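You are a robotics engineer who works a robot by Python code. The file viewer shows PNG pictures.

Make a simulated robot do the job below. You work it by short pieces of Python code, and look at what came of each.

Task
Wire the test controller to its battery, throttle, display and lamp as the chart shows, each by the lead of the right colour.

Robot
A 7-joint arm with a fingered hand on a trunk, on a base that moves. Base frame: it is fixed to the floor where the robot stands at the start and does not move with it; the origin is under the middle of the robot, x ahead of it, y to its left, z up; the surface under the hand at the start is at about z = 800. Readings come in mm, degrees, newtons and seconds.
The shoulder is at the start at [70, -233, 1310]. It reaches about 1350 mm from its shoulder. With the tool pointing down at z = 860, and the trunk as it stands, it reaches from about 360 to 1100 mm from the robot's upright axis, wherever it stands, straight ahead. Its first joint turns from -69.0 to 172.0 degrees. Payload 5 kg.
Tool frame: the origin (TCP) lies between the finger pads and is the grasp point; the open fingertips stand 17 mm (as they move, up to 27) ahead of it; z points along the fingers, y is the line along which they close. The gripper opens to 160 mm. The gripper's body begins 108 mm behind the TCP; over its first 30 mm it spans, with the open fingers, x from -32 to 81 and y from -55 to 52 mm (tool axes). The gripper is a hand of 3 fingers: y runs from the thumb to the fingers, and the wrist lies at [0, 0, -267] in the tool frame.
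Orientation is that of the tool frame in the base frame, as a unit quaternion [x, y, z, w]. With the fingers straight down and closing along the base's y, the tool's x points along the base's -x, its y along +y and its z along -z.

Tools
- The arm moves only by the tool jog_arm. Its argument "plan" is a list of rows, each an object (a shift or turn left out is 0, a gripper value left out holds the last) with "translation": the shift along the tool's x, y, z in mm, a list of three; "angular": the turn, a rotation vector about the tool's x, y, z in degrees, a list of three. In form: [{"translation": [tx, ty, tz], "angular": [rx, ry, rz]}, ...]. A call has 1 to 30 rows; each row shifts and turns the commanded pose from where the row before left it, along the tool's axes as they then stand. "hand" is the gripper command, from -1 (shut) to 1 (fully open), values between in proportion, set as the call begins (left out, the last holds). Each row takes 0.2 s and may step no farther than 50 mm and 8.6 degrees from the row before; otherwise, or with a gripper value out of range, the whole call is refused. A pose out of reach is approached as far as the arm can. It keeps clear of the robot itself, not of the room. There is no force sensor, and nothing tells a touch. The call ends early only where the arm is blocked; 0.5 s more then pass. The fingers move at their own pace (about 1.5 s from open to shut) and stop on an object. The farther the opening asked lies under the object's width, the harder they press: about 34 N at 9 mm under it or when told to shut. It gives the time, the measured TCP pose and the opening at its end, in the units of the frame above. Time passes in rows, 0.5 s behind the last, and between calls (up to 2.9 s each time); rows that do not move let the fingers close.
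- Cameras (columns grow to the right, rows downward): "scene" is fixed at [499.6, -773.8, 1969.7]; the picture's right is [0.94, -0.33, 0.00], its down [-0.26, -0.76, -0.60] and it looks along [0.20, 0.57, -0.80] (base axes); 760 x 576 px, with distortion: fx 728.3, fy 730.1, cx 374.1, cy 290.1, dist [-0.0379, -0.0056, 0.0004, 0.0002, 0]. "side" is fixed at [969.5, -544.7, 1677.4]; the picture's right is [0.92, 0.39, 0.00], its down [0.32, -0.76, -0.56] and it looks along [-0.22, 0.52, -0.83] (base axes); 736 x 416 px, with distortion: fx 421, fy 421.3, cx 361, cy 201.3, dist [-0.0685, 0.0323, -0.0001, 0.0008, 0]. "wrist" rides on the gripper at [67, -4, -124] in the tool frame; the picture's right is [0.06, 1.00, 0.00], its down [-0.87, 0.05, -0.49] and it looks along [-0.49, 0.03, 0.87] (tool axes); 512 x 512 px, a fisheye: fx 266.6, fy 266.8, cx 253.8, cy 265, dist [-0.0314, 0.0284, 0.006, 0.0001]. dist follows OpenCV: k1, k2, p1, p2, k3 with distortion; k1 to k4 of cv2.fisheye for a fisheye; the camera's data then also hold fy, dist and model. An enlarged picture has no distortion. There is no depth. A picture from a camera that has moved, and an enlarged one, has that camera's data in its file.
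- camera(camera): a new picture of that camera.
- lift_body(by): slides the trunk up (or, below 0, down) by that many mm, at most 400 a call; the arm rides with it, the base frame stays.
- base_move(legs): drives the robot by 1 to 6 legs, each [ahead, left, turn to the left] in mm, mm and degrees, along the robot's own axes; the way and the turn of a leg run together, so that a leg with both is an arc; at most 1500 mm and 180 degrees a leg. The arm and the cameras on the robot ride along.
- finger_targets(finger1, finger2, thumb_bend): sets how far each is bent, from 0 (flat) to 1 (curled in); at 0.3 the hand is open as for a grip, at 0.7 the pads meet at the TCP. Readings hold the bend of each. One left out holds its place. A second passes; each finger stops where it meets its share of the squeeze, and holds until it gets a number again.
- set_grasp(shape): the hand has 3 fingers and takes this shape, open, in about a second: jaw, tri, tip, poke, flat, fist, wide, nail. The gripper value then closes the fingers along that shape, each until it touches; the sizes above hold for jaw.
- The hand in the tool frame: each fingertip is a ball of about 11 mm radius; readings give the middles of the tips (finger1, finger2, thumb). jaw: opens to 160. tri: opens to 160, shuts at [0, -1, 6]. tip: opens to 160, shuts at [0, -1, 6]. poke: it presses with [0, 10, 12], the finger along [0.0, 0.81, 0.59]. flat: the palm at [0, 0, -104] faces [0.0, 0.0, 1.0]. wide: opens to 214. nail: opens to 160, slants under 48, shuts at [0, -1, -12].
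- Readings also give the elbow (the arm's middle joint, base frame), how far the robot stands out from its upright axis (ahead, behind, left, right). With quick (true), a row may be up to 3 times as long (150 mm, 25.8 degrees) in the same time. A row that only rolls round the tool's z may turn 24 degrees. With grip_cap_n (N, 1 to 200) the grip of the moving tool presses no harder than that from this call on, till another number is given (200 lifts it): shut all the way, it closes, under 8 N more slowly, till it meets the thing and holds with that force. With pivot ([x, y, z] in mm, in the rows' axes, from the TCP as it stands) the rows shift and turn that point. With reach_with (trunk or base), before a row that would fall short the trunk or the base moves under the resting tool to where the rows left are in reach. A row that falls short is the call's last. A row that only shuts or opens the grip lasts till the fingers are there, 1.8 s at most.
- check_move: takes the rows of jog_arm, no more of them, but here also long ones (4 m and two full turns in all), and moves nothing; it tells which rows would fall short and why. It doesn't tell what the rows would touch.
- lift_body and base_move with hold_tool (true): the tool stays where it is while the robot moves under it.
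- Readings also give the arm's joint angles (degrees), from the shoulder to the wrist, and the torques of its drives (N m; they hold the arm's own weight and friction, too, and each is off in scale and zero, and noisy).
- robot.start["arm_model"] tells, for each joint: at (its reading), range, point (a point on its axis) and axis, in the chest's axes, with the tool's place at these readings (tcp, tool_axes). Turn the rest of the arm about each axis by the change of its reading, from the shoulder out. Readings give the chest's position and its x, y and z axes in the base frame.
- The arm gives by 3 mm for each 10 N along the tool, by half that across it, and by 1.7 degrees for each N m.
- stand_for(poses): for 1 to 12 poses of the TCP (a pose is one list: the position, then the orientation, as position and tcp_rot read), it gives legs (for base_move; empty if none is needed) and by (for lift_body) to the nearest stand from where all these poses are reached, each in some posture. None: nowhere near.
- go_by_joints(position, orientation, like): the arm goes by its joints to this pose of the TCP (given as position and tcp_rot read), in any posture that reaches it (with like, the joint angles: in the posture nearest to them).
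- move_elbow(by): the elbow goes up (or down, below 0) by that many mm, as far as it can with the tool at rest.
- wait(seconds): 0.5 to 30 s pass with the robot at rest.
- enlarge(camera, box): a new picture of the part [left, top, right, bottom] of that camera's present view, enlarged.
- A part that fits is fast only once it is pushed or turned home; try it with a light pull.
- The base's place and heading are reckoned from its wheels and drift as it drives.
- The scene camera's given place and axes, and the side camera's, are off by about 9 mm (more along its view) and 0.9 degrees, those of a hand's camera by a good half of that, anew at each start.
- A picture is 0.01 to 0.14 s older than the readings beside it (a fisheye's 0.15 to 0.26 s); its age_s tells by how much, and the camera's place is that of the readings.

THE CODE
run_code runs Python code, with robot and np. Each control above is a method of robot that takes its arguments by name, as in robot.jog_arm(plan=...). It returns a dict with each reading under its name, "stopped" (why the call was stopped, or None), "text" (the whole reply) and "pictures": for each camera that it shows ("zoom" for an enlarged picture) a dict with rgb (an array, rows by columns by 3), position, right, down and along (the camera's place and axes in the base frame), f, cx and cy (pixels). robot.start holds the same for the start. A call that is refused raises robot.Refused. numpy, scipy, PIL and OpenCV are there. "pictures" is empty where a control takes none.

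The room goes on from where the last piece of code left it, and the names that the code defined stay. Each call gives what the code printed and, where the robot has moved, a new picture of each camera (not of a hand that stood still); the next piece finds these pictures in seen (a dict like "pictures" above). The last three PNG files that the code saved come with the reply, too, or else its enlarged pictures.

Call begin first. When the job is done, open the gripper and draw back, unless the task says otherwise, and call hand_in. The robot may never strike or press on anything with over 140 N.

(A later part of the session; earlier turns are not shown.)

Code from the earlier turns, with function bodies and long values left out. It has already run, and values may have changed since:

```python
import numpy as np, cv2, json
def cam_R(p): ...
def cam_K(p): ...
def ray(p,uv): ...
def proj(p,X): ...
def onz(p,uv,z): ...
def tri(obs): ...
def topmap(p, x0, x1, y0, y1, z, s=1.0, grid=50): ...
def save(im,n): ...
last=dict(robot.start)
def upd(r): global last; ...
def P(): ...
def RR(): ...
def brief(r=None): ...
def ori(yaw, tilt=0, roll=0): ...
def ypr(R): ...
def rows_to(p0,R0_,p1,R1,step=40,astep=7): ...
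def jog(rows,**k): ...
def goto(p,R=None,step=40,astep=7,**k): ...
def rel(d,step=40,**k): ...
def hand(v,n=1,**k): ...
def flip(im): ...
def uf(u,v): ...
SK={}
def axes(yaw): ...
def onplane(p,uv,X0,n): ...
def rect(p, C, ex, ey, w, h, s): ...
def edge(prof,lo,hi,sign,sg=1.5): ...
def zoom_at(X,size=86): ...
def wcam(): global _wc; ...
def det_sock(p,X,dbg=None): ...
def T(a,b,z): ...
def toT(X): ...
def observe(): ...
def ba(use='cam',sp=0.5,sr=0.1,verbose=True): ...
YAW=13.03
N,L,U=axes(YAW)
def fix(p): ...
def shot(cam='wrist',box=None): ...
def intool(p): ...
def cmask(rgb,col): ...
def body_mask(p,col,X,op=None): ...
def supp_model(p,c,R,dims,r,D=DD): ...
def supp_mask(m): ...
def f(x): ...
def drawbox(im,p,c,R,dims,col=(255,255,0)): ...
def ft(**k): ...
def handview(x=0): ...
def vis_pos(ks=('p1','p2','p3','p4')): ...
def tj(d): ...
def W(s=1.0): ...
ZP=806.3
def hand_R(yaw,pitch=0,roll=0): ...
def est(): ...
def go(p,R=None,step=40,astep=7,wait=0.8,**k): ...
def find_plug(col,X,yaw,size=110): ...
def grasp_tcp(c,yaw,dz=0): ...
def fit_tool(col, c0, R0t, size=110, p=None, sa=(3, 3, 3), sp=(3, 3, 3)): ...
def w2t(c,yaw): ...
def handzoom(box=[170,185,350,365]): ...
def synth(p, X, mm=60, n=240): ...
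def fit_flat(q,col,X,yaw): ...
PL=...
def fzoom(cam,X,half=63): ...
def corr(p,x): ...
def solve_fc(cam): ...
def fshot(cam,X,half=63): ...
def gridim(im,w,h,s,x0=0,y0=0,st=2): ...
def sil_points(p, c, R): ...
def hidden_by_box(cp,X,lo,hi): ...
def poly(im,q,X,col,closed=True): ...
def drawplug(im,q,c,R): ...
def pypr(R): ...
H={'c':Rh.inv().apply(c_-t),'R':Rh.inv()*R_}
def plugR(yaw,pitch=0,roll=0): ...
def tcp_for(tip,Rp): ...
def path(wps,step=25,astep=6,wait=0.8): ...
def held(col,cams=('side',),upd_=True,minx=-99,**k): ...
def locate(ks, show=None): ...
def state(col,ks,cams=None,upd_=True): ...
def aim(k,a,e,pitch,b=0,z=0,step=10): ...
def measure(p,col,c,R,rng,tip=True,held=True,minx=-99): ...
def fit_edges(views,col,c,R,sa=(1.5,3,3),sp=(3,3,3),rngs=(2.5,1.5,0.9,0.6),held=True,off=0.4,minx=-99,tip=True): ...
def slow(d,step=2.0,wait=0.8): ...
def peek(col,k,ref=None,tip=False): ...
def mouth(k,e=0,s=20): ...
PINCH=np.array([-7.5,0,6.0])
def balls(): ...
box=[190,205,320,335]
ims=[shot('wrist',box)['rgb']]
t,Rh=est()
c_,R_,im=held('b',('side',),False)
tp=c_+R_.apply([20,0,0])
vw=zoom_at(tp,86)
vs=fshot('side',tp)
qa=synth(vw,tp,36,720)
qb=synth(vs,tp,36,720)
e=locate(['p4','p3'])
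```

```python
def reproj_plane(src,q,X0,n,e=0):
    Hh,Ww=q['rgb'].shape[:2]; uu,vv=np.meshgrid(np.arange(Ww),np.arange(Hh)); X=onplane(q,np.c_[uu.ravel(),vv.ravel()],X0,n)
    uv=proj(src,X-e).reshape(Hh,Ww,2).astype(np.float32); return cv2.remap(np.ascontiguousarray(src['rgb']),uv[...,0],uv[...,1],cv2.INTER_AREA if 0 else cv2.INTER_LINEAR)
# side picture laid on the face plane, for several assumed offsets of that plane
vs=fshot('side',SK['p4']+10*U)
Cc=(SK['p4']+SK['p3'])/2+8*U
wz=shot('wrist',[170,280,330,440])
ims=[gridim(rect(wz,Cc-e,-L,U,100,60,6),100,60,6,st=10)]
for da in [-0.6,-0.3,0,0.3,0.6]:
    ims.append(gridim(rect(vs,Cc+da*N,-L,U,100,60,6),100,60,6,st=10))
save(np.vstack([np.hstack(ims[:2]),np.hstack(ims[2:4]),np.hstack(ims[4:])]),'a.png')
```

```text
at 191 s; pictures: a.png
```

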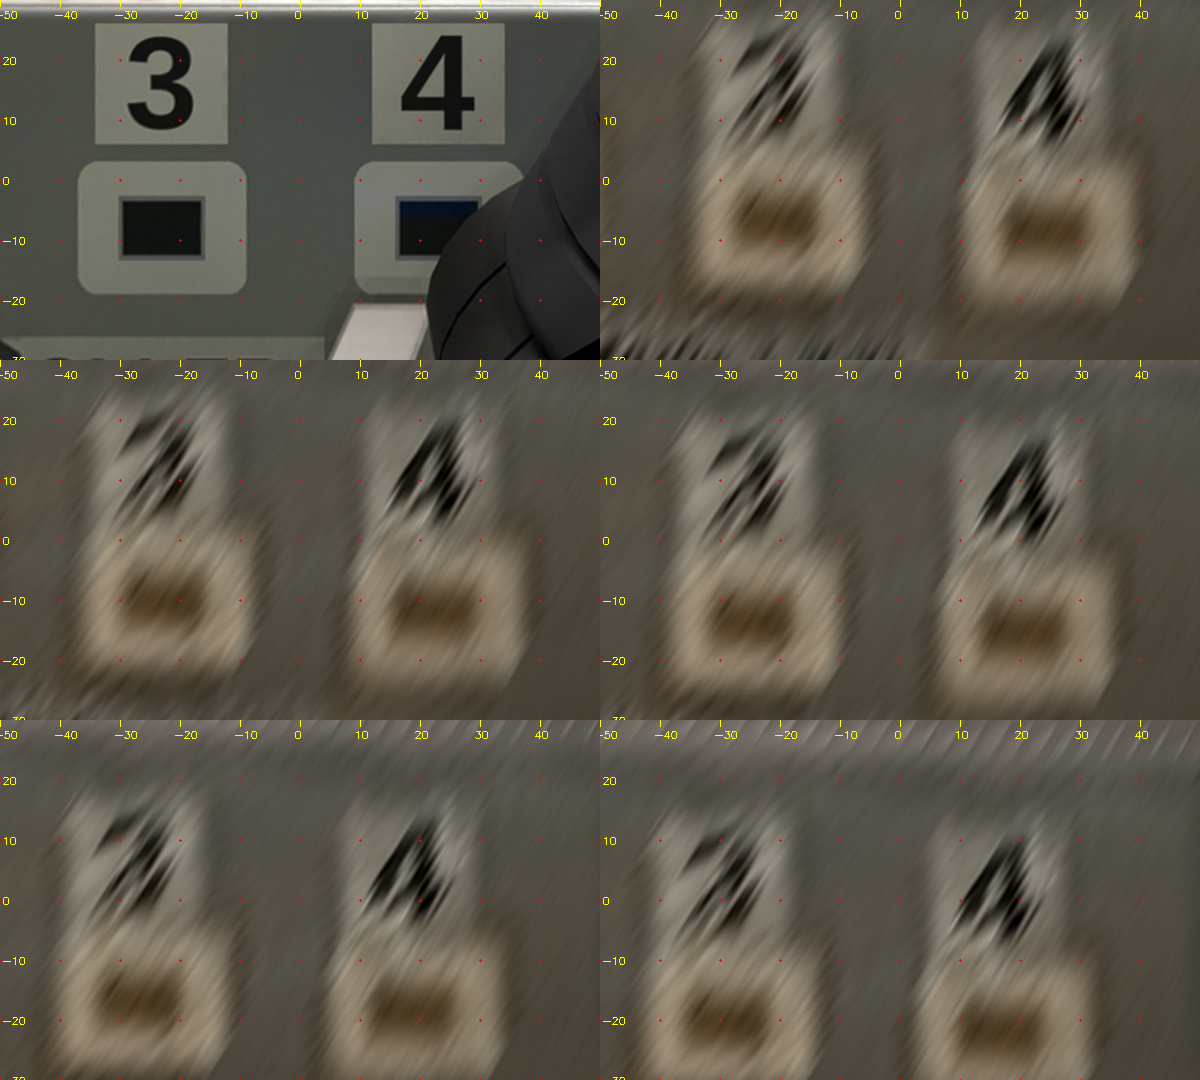

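```python
t,Rh=est(); H.update(c=Rh.inv().apply(c_-t),R=Rh.inv()*R_); H0=dict(H)
aim('p4',-13,e,1.5); brief()
e=locate(['p3','p2'])
def tiprel(k,e):
    t,Rh=est(); d=t+Rh.apply(H['c']+H['R'].apply([26,0,0]))+e-SK[k]; return np.array([d@N,d@L,d@U]),pypr(Rh*H['R'])-[YAW,0,0]
print('by stored in-hand pose',tiprel('p4',e))
c_,R_,im=held('b',('side',),False); save(im,'a.png')
```

```text
t 192.2 pos [879.2, -95.0, 859.1] ypr [41.05 10.41 -0.34] w 130.6 bend [0.01, 0.67, 0.7] tips [[15.1, 125.7, -16.5], [-14.7, 14.2, 8.8], [-0.3, -16.5, 7.3]] stop None
   p3 ok sc 0.94 hole [13.    9.02] bez [27.96 22.01] hc [ 0.44 -0.28] bc [ 0.5  -0.34]
   p2 BAD sc 0.57 hole [12.21  9.  ] bez [27.4  23.29] hc [ 0.89 -0.31] bc [0.85 0.28]
by stored in-hand pose (array([-13.47,  -0.46,  -0.08]), array([-0.15,  1.47, -0.15]))
wrist: tipT [-12.64 -69.36 849.71] ypr [-0.33  2.33 -0.02] change [ 0.49  0.41 -0.62  0.12 -0.86 -0.18] res 0.31
multi: tipT [-13.18 -69.57 850.29] ypr [-0.05  2.13  0.08] offs [0.68 0.9  0.21] res 0.31
at 192 s; pictures: scene, wrist, side, a.png
```

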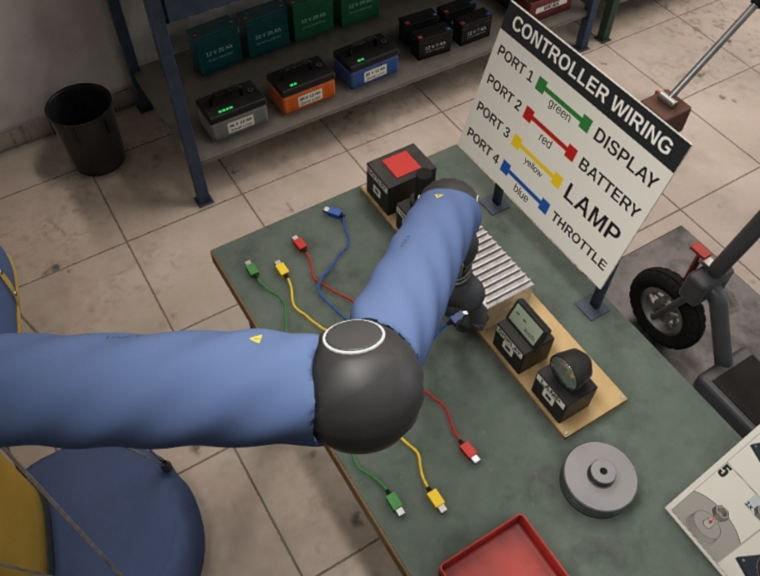

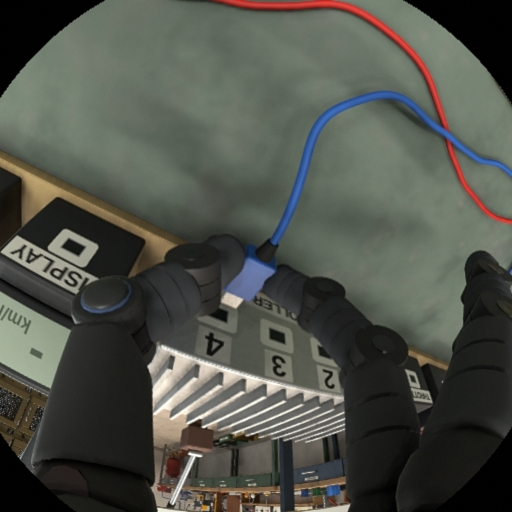

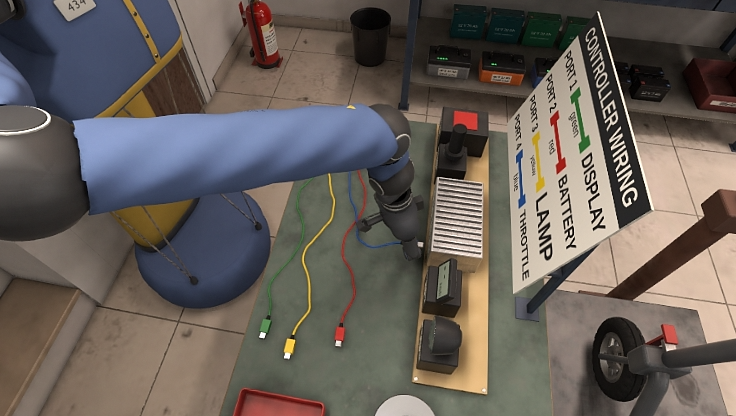

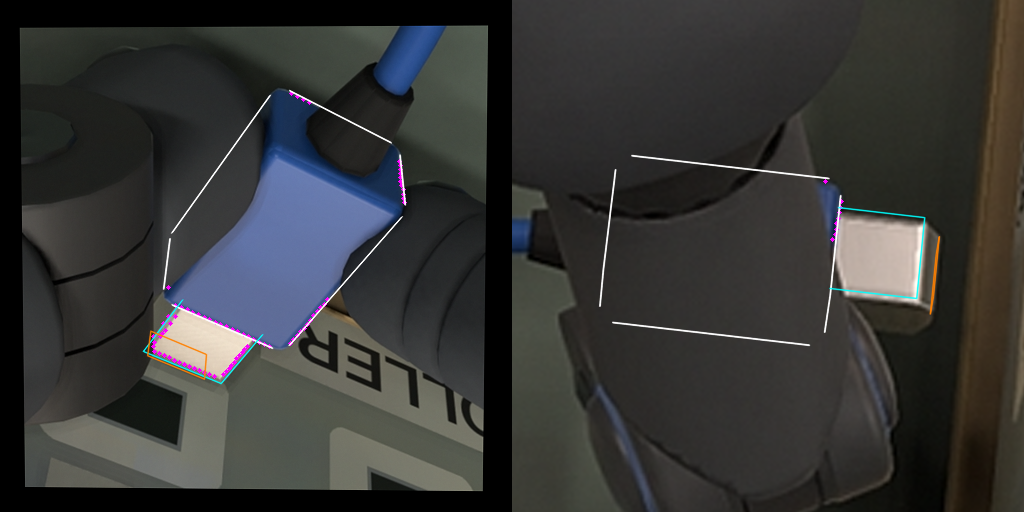

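```python
ims=[]
slow(11*N+0.45*L,3); ims.append(peek('b','p4',['p3']))
slow(4.5*N); ims.append(peek('b','p4',['p3']))
slow(4*N); ims.append(peek('b','p4',['p3']))
save(np.hstack(ims),'a.png'); save(mouth('p4',locate(['p3'])),'b.png')
```

```text
p3 ok sc 0.93 hole [13.09  9.08] bez [28.14 22.16] hc [-0.95  0.06] bc [-0.89 -0.01]
tip rel [-2.76  0.75 -0.5 ] ypr [0.37 2.64 0.34] slip [ 0.23  0.22 -0.33  0.52 -1.23  0.43] res 0.19 tcpT [-43.55 -72.75 859.05] bend [0.01, 0.67, 0.7] tq [63.72, -5.72, 12.91, -5.46, 1.33, -0.05, -0.02]
   p3 ok sc 0.81 hole [13.11  9.1 ] bez [28.17 22.2 ] hc [-0.42 -0.  ] bc [-0.35 -0.07]
tip rel [ 0.96 -0.07  0.67] ypr [0.13 3.8  0.25] slip [ 0.31  0.11 -0.1   0.45 -2.34  0.27] res 0.13 tcpT [-39.7  -73.7  859.33] bend [0.01, 0.67, 0.7] tq [64.65, -7.1, 13.75, -4.53, 1.45, 0.16, -0.13]
   p3 ok sc 0.75 hole [13.05  9.08] bez [28.09 22.11] hc [-1.08  0.71] bc [-1.02  0.62]
tip rel [ 4.38  0.7  -0.49] ypr [-0.75  5.23 -0.07] slip [-0.02  0.2  -0.07  0.05 -3.97 -0.59] res 0.13 tcpT [-36.32 -72.37 857.32] bend [0.01, 0.67, 0.7] tq [65.73, -7.13, 15.35, -6.54, 3.37, -0.92, -0.1]
   p3 ok sc 0.75 hole [13.05  9.08] bez [28.09 22.11] hc [-1.08  0.71] bc [-1.02  0.62]
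at 197 s; pictures: scene, wrist, side, a.png, b.png
```

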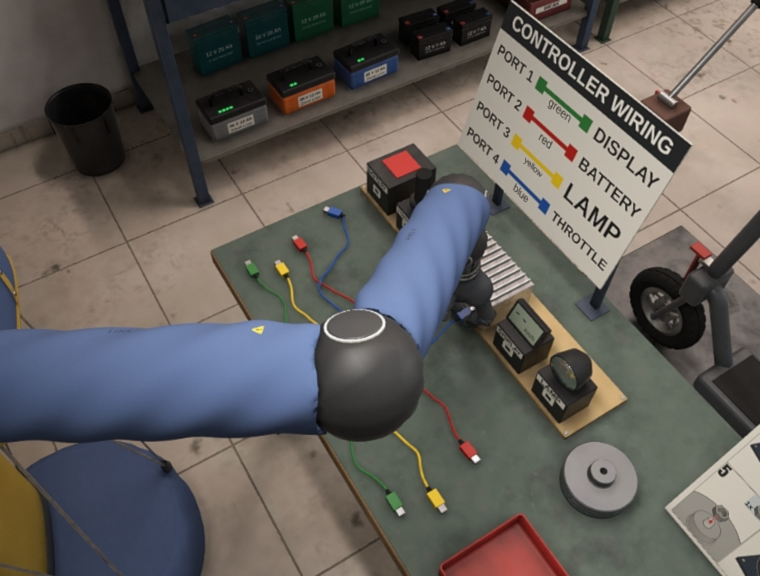

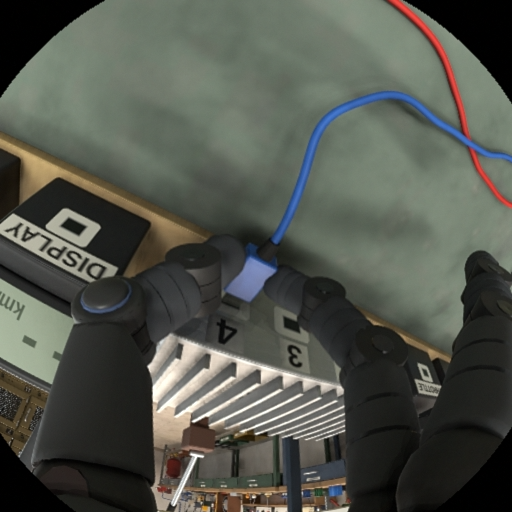

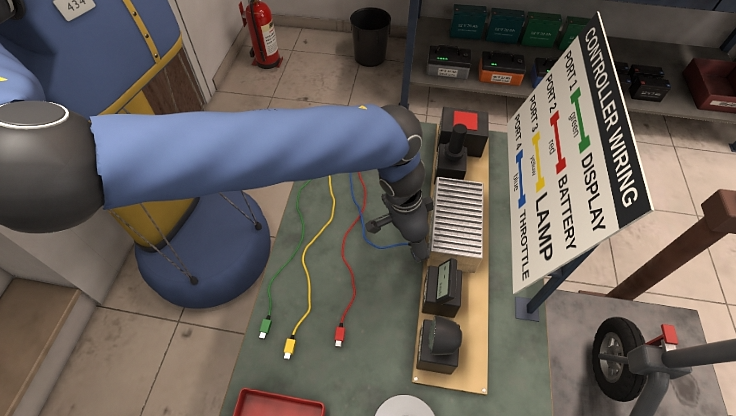

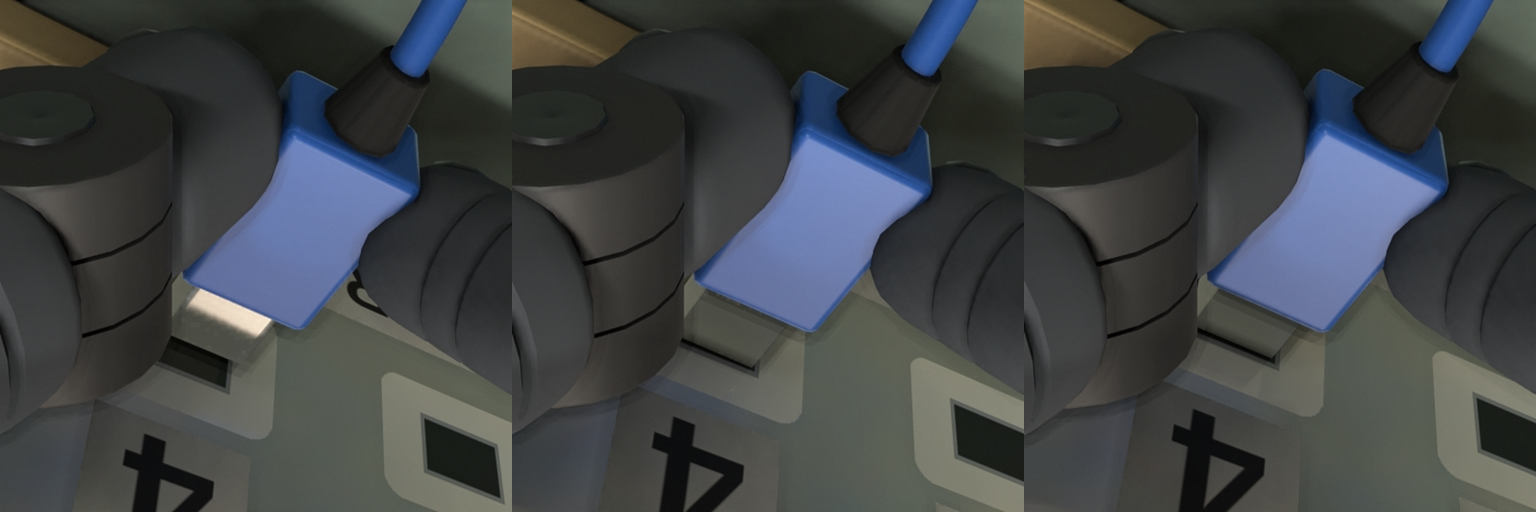

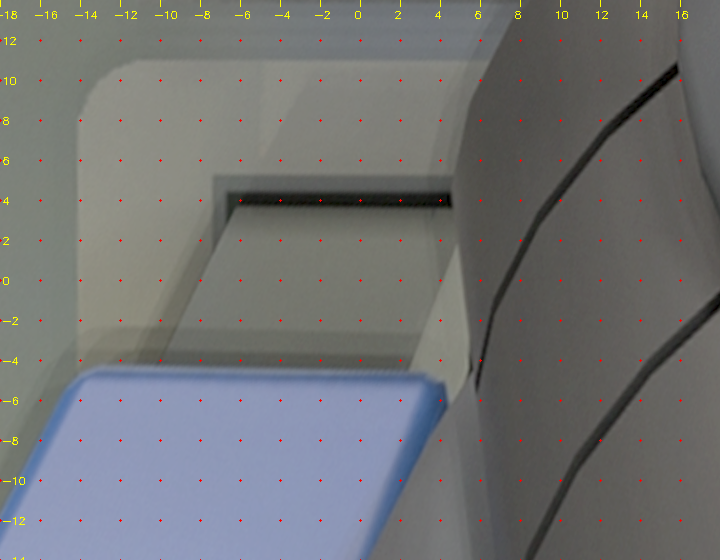

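```python
ims=[]
slow(4*N); ims.append(peek('b','p4',['p3']))
slow(3*N); ims.append(peek('b','p4',['p3']))
slow(2*N); ims.append(peek('b','p4',['p3']))
save(np.hstack(ims),'a.png'); save(mouth('p4',locate(['p3'])),'b.png')
```

```text
p3 ok sc 0.63 hole [13.16  9.05] bez [29.79 24.28] hc [0.16 0.01] bc [-0.61  1.05]
tip rel [ 7.1   0.74 -1.03] ypr [-0.26  1.95 -0.22] slip [-0.39  0.22 -0.15 -0.06 -0.82 -0.05] res 0.13 tcpT [-32.67 -73.24 858.43] bend [0.01, 0.67, 0.7] tq [68.35, -6.83, 17.86, -8.37, 4.19, -0.87, -0.08]
   p3 BAD sc 0.57 hole [14.27  8.95] bez [28.21 24.15] hc [-1.03  0.18] bc [-0.43  1.2 ]
tip rel [ 8.16  0.87 -0.78] ypr [-0.11  1.58 -0.45] slip [-0.86  0.56 -0.16 -0.21 -0.5  -0.03] res 0.14 tcpT [-31.18 -73.41 858.94] bend [0.01, 0.67, 0.7] tq [70.87, -6.65, 16.48, -8.84, 5.21, -1.57, -0.09]
   p3 BAD sc 0.31 hole [12.44  9.92] bez [30.5 25.1] hc [-7.22 -6.52] bc [-7.66 -5.4 ]
tip rel [12.49  1.03 -0.98] ypr [-3.49  0.79  0.19] slip [-1.84  2.59  0.19  0.34  0.6  -3.37] res 0.17 tcpT [-25.88 -73.74 858.71] bend [0.01, 0.67, 0.7] tq [66.62, -8.0, 15.4, -6.88, 2.35, 0.05, -0.23]
   p3 BAD sc 0.31 hole [12.44  9.93] bez [30.51 24.29] hc [-7.22 -6.52] bc [-7.67 -5.8 ]
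at 202 s; pictures: scene, wrist, side, a.png, b.png
```

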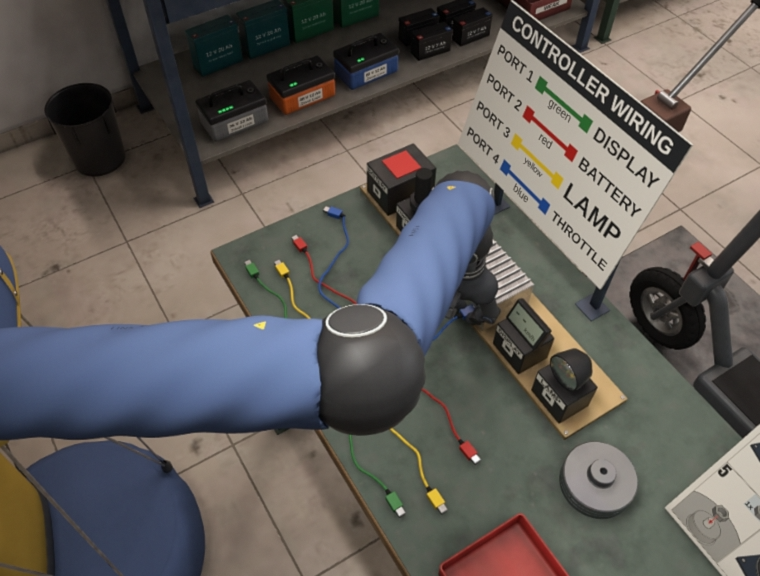

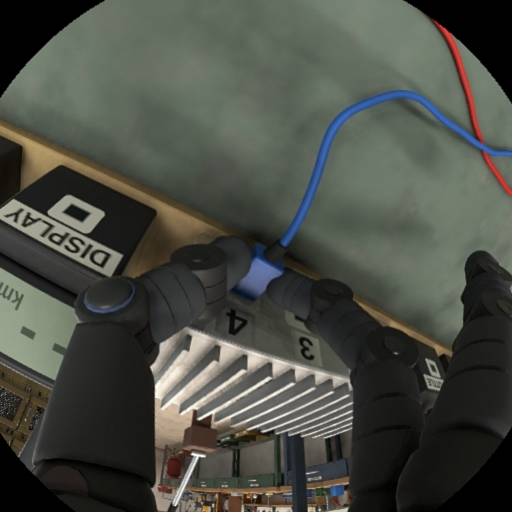

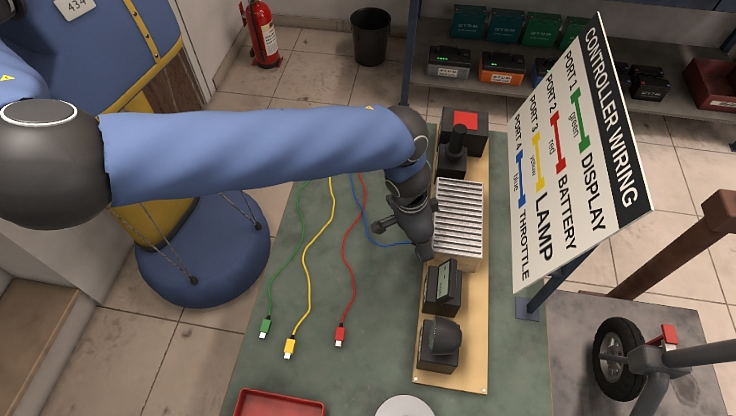

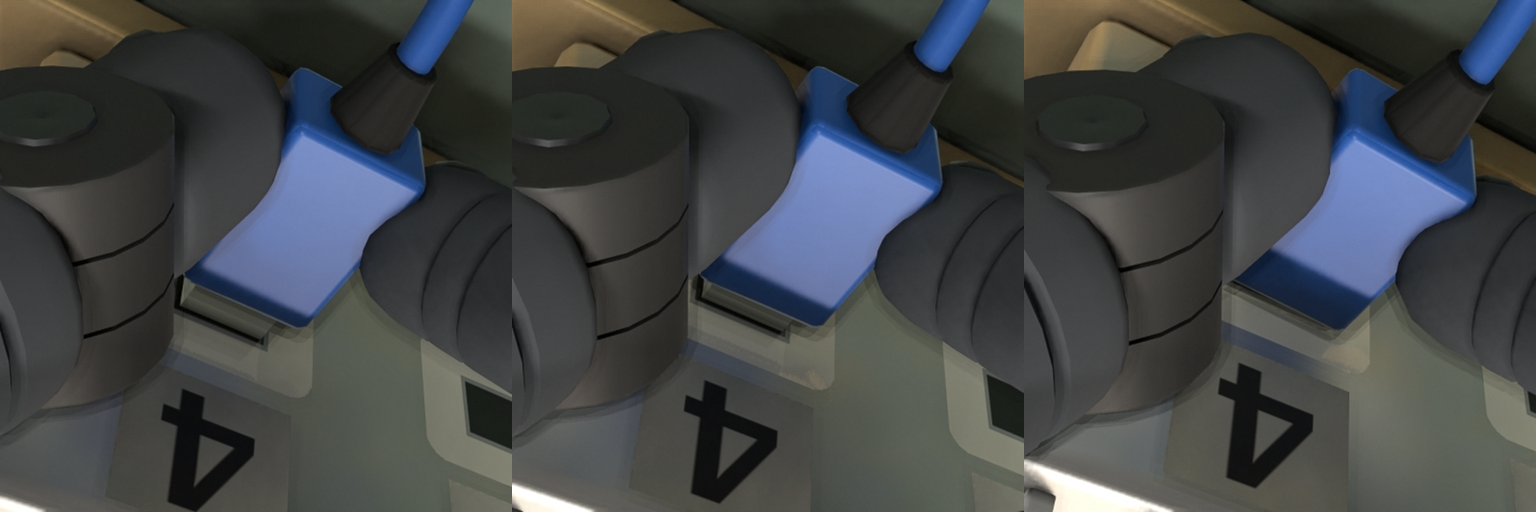

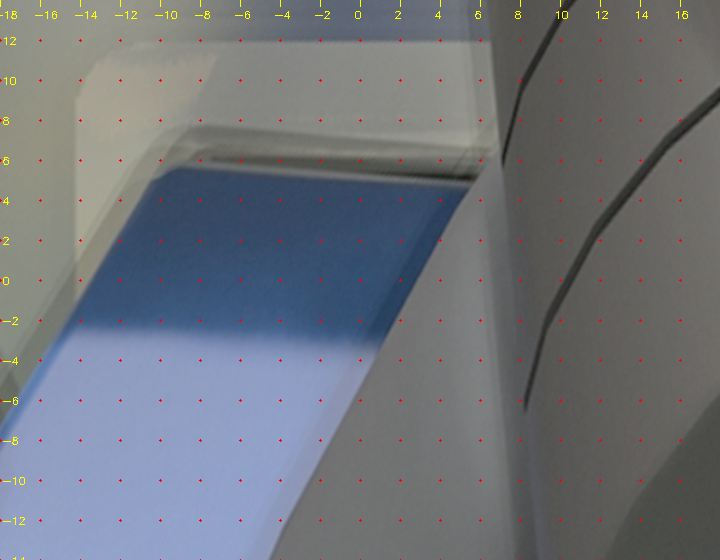

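```python
ims=[]
slow(1.5*N-1.3*L); ims.append(peek('b','p4'))
slow(1.0*N); ims.append(peek('b','p4'))
slow(-5.0*N); ims.append(peek('b','p4'))
save(np.hstack(ims),'a.png'); save(mouth('p4'),'b.png')
```

```text
tip rel [11.31 -0.07 -1.34] ypr [-2.68  0.49 -1.47] slip [-2.33  1.33  0.05 -1.4   0.85 -2.65] res 0.19 tcpT [-26.57 -73.99 858.64] bend [0.01, 0.67, 0.7] tq [68.08, -6.58, 15.38, -7.64, 2.67, -0.98, -0.18]
tip rel [11.39 -0.1  -1.49] ypr [-2.67  0.43 -1.21] slip [-2.48  1.54  0.09 -1.2   0.88 -2.67] res 0.20 tcpT [-26.33 -74.25 858.48] bend [0.01, 0.67, 0.7] tq [66.55, -6.37, 14.04, -8.44, 2.86, -1.1, -0.24]
tip rel [12.02  0.26 -1.49] ypr [-0.89  0.17 -1.  ] slip [-1.23  0.84 -0.07 -0.89  1.4  -0.87] res 0.19 tcpT [-27.03 -73.97 858.67] bend [0.01, 0.68, 0.7] tq [64.44, -4.86, 12.33, -5.14, -0.26, 0.35, -0.38]
at 206 s; pictures: scene, wrist, side, a.png, b.png
```

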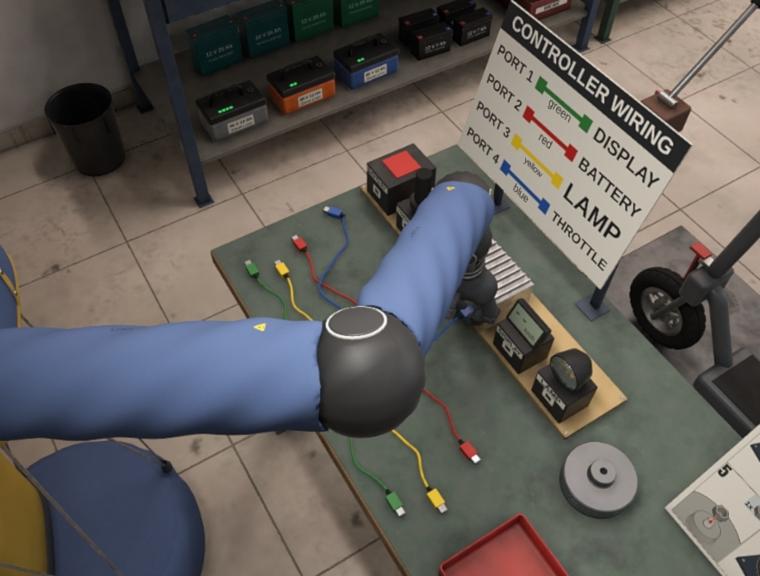

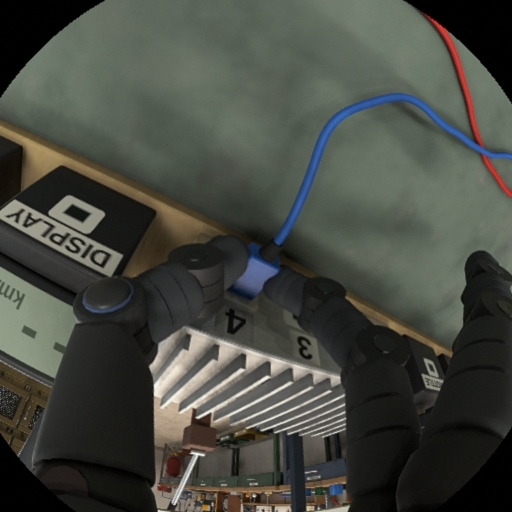

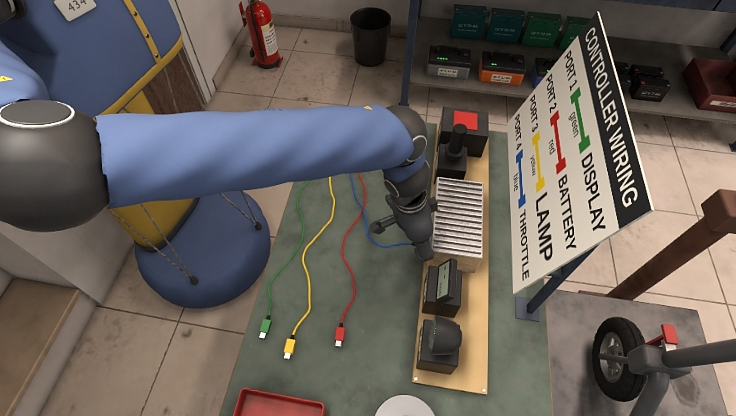

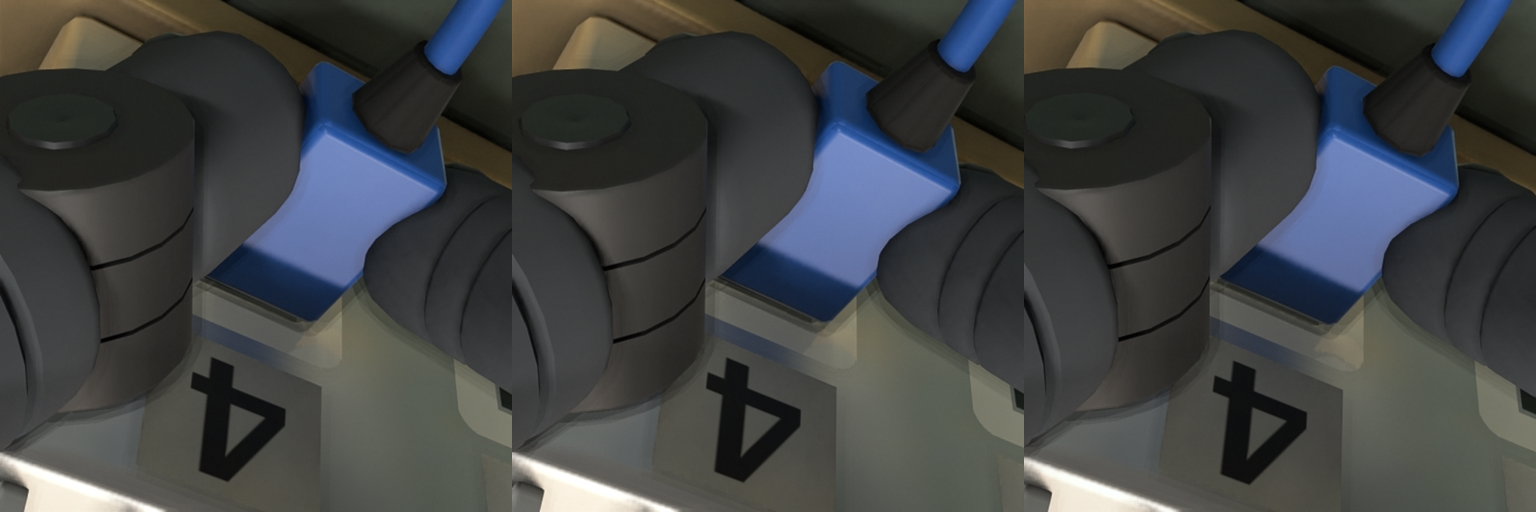

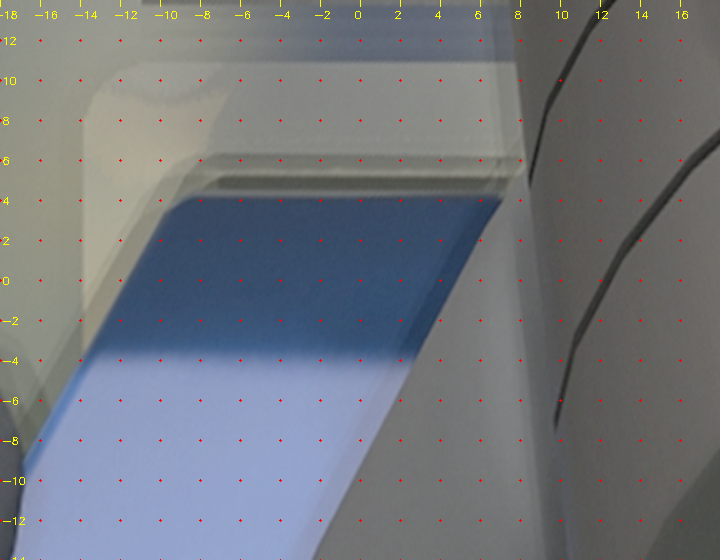

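```python
slow(2.0*N); print(last['joint torques'])
ft(finger2=0.635,thumb_bend=0.635); W(0.5); brief()
slow(-4*N+22*U,4); slow(-30*N+15*U,10)
def inspect(k,col):
    cg=SK[k]-15*N; Rp=plugR(YAW); vs=fshot('side',cg); vw=zoom_at(cg+5*N,100)
    c_,R_,x,im,res=fit_edges([vw,vs],col,cg,Rp,sa=(2,2,2),held=False,tip=False)
    d=c_-SK[k]; print(k,'centre rel',np.array([d@N,d@L,d@U]),pypr(R_)-[YAW,0,0],x[9:],res)
    return np.hstack([im[:,:512],synth(vs,SK[k]-8*N,40,512)['rgb'],synth(fshot('scene',cg),SK[k]-8*N,60,512)['rgb']])
save(inspect('p4','b'),'a.png')
```

```text
[65.68, -4.77, 15.12, -6.11, 1.47, -0.41, -0.1]
t 209.0 pos [905.3, -90.9, 858.7] ypr [41.05 10.26 -0.41] w 140.1 bend [0.01, 0.63, 0.63] tips [[15.1, 125.7, -16.5], [-15.0, 24.7, 7.4], [0.4, -27.1, 6.3]] stop None
p4 centre rel [-15.33  -0.65   1.7 ] [ 0.72 -1.32  0.78] [0.43 2.2  0.36] 0.3155410817644719
at 213 s; pictures: scene, wrist, side, a.png
```

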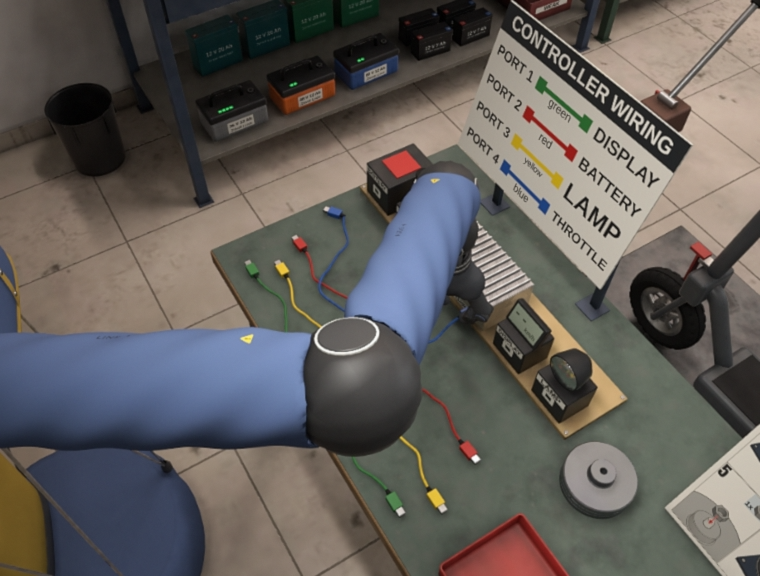

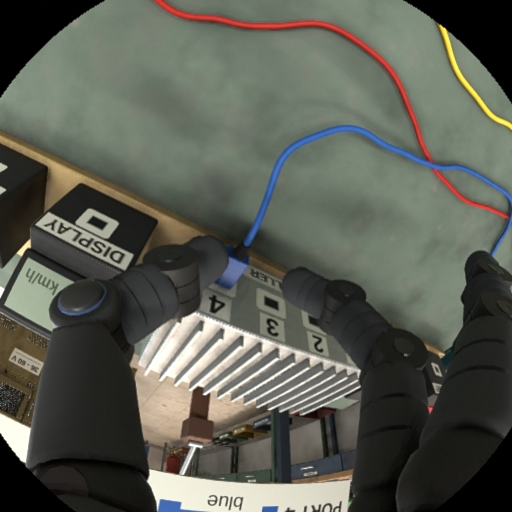

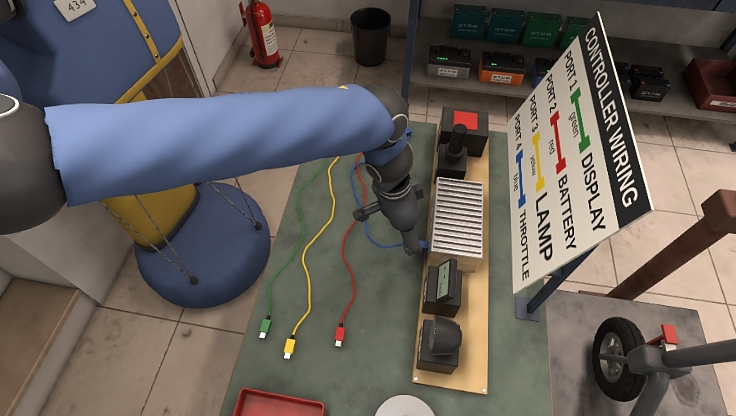

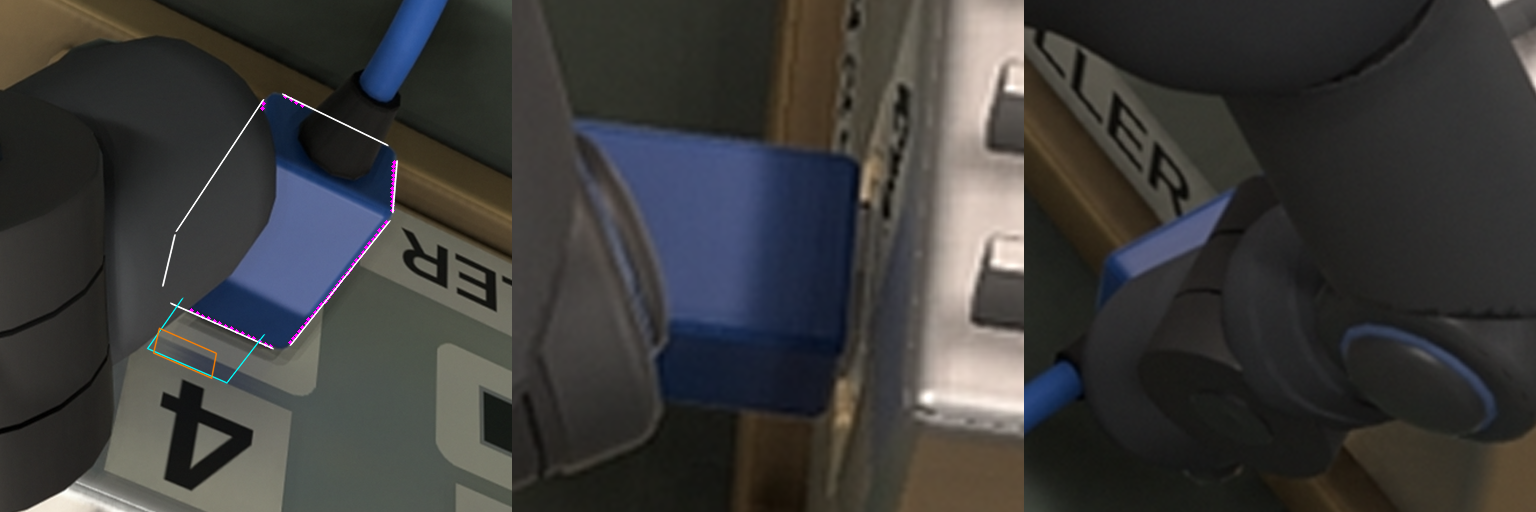

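```python
def preshape(b=0.62):
    ft(finger1=0.0,finger2=b,thumb_bend=b)
    while abs(last['bend'][0])>0.03 or abs(last['bend'][1]-b)>0.02: ft(finger1=0.0,finger2=b,thumb_bend=b)
def look_fixed(col,X,yaw,cam='side',mm=120):
    p=fshot(cam,X,90); q=synth(p,X,mm,480); best=None
    for y0 in [yaw,yaw+30,yaw-30]:
        x,res=fit_flat(q,col,X,y0)
        if best is None or res<best[1]: best=(x,res)
    x,res=best; c=np.r_[x[:2],ZP]; drawplug(q['rgb'],q,c,plugR(x[2])); print(cam,'T',toT(c),'yaw',x[2],'res',res); return c,x[2],q['rgb']
go(T(-110,-40,930),hand_R(YAW,8))
c,yw,im=look_fixed('b',np.r_[PL['bL'][:2],ZP],125,'scene'); save(im,'a.png')
```

```text
scene T [-87.32 312.73 806.3 ] yaw 137.33423182491936 res 0.5911858087091421
at 215 s; pictures: scene, wrist, side, a.png
```

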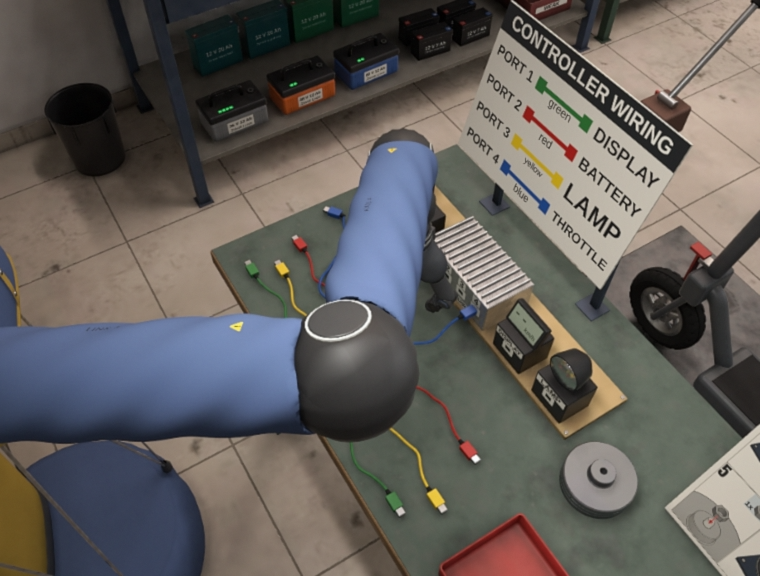

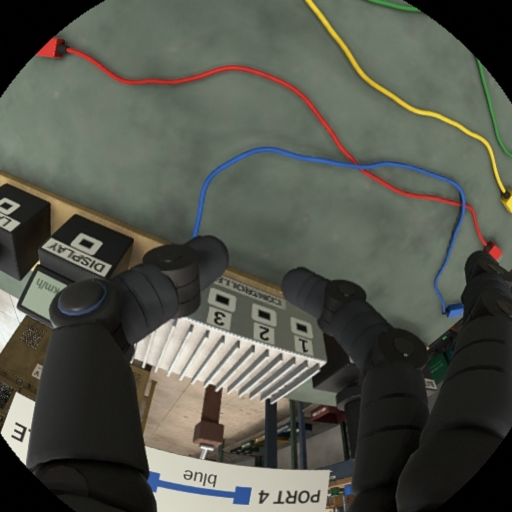

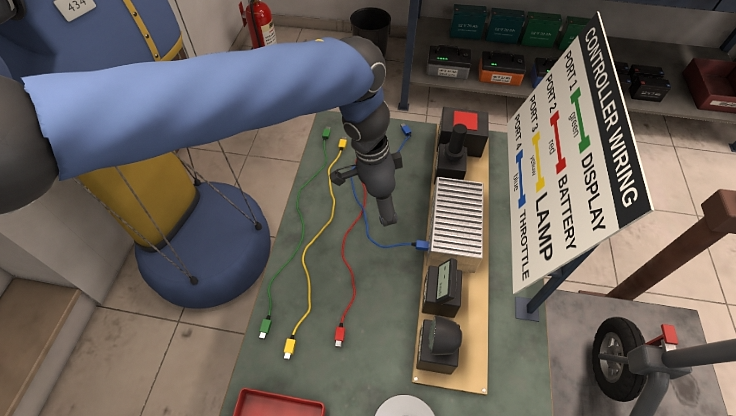

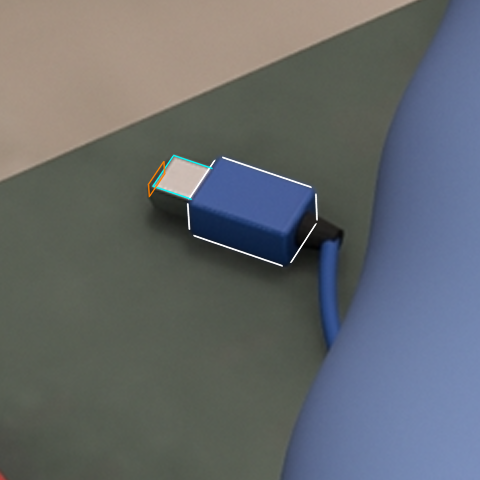

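```python
BT=SK['bat']
save(gridim(rect(fshot('scene',BT+25*U),BT+20*U,-L,U,120,110,5),120,110,5,0,870,10),'b.png')
def pinch_tcp(c,yaw,tilt,zb,back=7.0):
    R=hand_R(yaw,tilt); pc=c-back*axes(yaw)[0]; pc[2]=zb
    return pc-R.apply(PINCH),R
preshape(0.62)
p,R=pinch_tcp(c,yw,8,875)
path([(T(-140,150,940),hand_R(75,4)),(p+[0,0,50],R),(p,R)],step=30,astep=7); brief(); print(last['joint angles'])
c,yw,im=find_plug('b',c,yw,130); save(im,'a.png')
```

```text
t 221.9 pos [771.6, 262.6, 880.0] ypr [159.99   8.14  -1.25] w 140.8 bend [0.01, 0.62, 0.62] tips [[15.1, 125.7, -16.5], [-15.1, 25.6, 7.0], [-0.1, -27.9, 5.4]] stop None
[104.5, -10.1, -124.7, 72.9, -53.6, 31.2, -72.6]
plug b [759.37 273.   806.3 ] T [-88.18 311.86 806.3 ] yaw 136.7 res 0.26
at 222 s; pictures: scene, wrist, side, b.png, a.png
```

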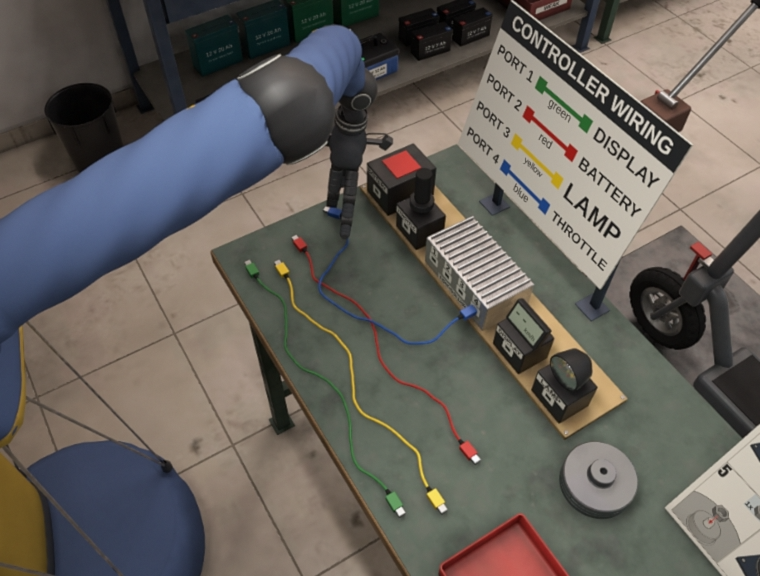

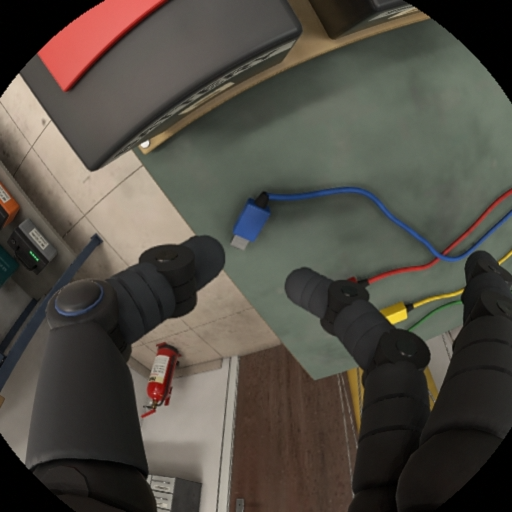

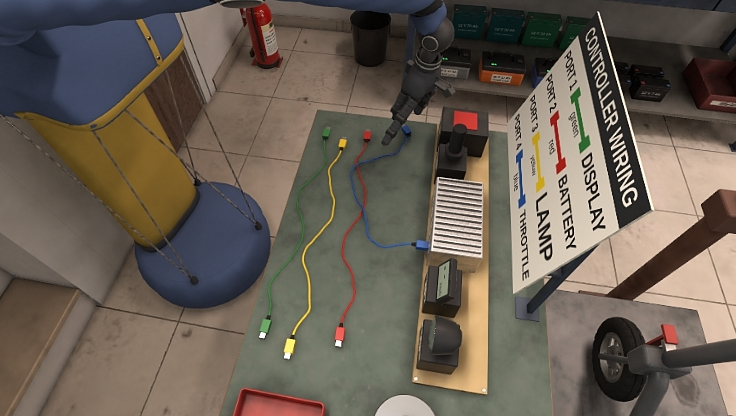

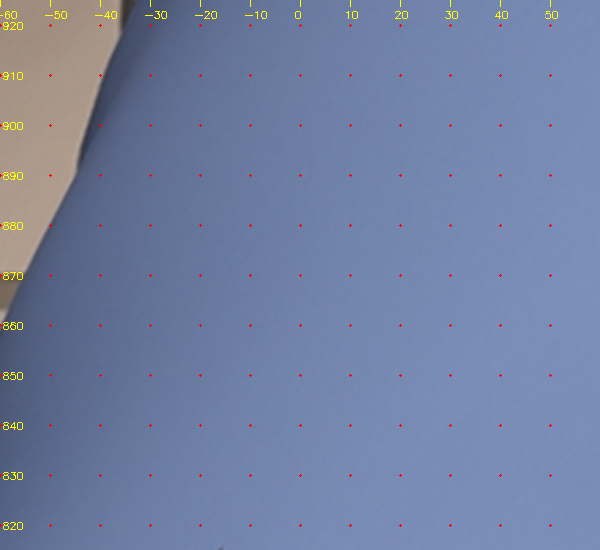

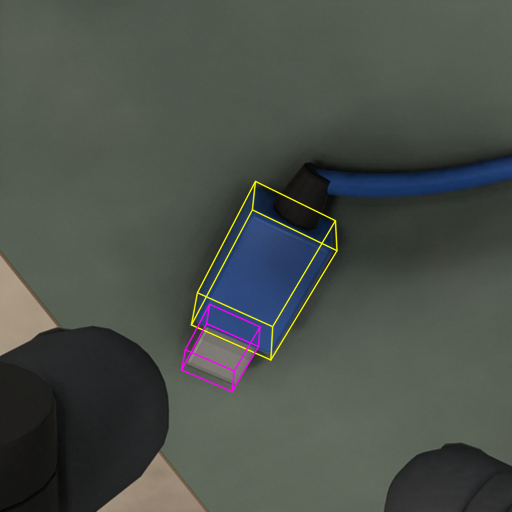

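```python
save(gridim(rect(fshot('scene',BT+25*U),BT+20*U,-L,U,120,110,5),120,110,5,0,870,10),'b.png')
for tilt in (4,8):
    p,R=pinch_tcp(c,yw,tilt,813.7)
    print(tilt,'cam corners',toT(p+R.apply([[81,-20,-105],[81,15,-105],[50,-20,-105],[50,15,-105]])).round(0).tolist(),'f1',toT(p+R.apply([15,125.7,-16.5])))
```

```text
4 cam corners [[7.0, 269.0, 918.0], [-12.0, 240.0, 918.0], [-18.0, 286.0, 920.0], [-38.0, 257.0, 920.0]] f1 [-133.9   188.08  834.68]
8 cam corners [[11.0, 263.0, 912.0], [-8.0, 234.0, 911.0], [-14.0, 280.0, 916.0], [-34.0, 251.0, 915.0]] f1 [-133.19  187.    829.7 ]
at 222 s; pictures: b.png
```

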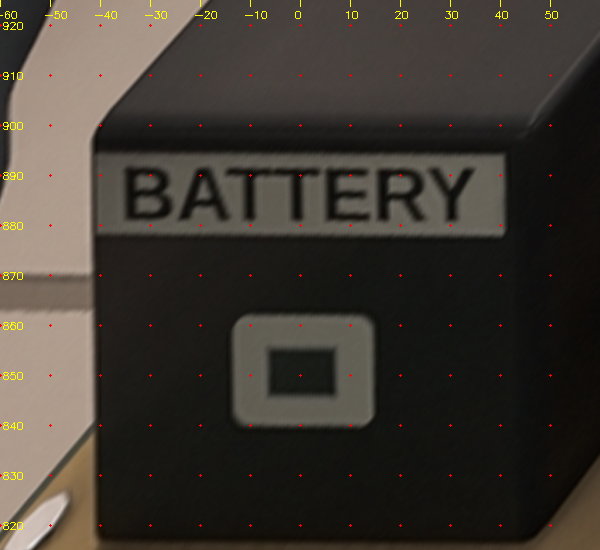

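```python
def pick(col,c,yw,tilt=6,zb=813.6,b=0.677,back=7.0):
    p,R=pinch_tcp(c,yw,tilt,zb+22,back); go(p,R,step=12)
    c,yw,im=find_plug(col,c,yw); p,R=pinch_tcp(c,yw,tilt,zb+4,back); go(p,R,step=6)
    ct,Rt=w2t(c,yw); c1,R1,x,im2,res=fit_tool(col,ct,Rt,sa=(.1,.1,1),sp=(2,2,0.7))
    t,Rh=est(); cw=t+Rh.apply(c1); pw=t+Rh.apply(PINCH); want=cw-back*axes(yw)[0]; want[2]=cw[2]+zb-ZP
    d=want-pw; print('fit',x,'res',res,'move',d); slow(d,2)
    ims=[shot('wrist',box)['rgb']]; print('balls z',balls()[:,2],'tq',last['joint torques'])
    ft(finger2=0.65,thumb_bend=0.65); ft(finger2=b,thumb_bend=b); W(0.5); brief(); ims.append(shot('wrist',box)['rgb']); print('balls z',balls()[:,2],'tq',last['joint torques'])
    t,Rh=est(); c1,R1=w2t(c,yw); H.update(c=c1,R=R1)
    return ims
ims=pick('b',c,yw)
slow(12*U,3); brief(); ims.append(shot('wrist',box)['rgb']); save(np.hstack(ims),'a.png')
c_,R_,im=held('b',('scene',),True); save(im,'b.png')
```

```text
plug b [759.61 273.7  806.3 ] T [-87.79 312.48 806.3 ] yaw 136.8 res 0.77
fit [ 0.03  0.55 -0.76 -0.03  0.02  0.22] res 0.28784441085295914 move [ 1.02  0.47 -2.74]
balls z [832.65 813.63 814.22] tq [63.54, -0.54, 8.59, -8.05, 0.59, 0.32, -0.26]
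t 230.9 pos [771.6, 265.8, 819.8] ypr [159.51   6.17  -0.63] w 134.9 bend [0.01, 0.69, 0.65] tips [[15.1, 125.7, -16.5], [-15.5, 12.8, 6.2], [-0.5, -22.6, 4.1]] stop None
balls z [832.56 814.52 815.4 ] tq [62.91, -0.29, 11.18, -5.66, 0.52, 0.23, 0.02]
t 232.9 pos [772.3, 264.0, 831.2] ypr [159.51   6.17  -0.63] w 134.9 bend [0.01, 0.69, 0.65] tips [[15.1, 125.7, -16.5], [-15.5, 12.8, 6.2], [-0.5, -22.6, 4.1]] stop None
wrist: tipT [-100.28  336.35  818.97] ypr [120.99   0.32   3.28] change [ 1.77 -1.77  0.44  3.29 -0.4  -2.74] res 0.15
multi: tipT [-99.8  335.9  819.65] ypr [121.26  -0.17   3.67] offs [-0.29  0.16  0.11] res 0.18
in tool [-13.34  -5.16  13.07]
at 233 s; pictures: scene, wrist, side, a.png, b.png
```

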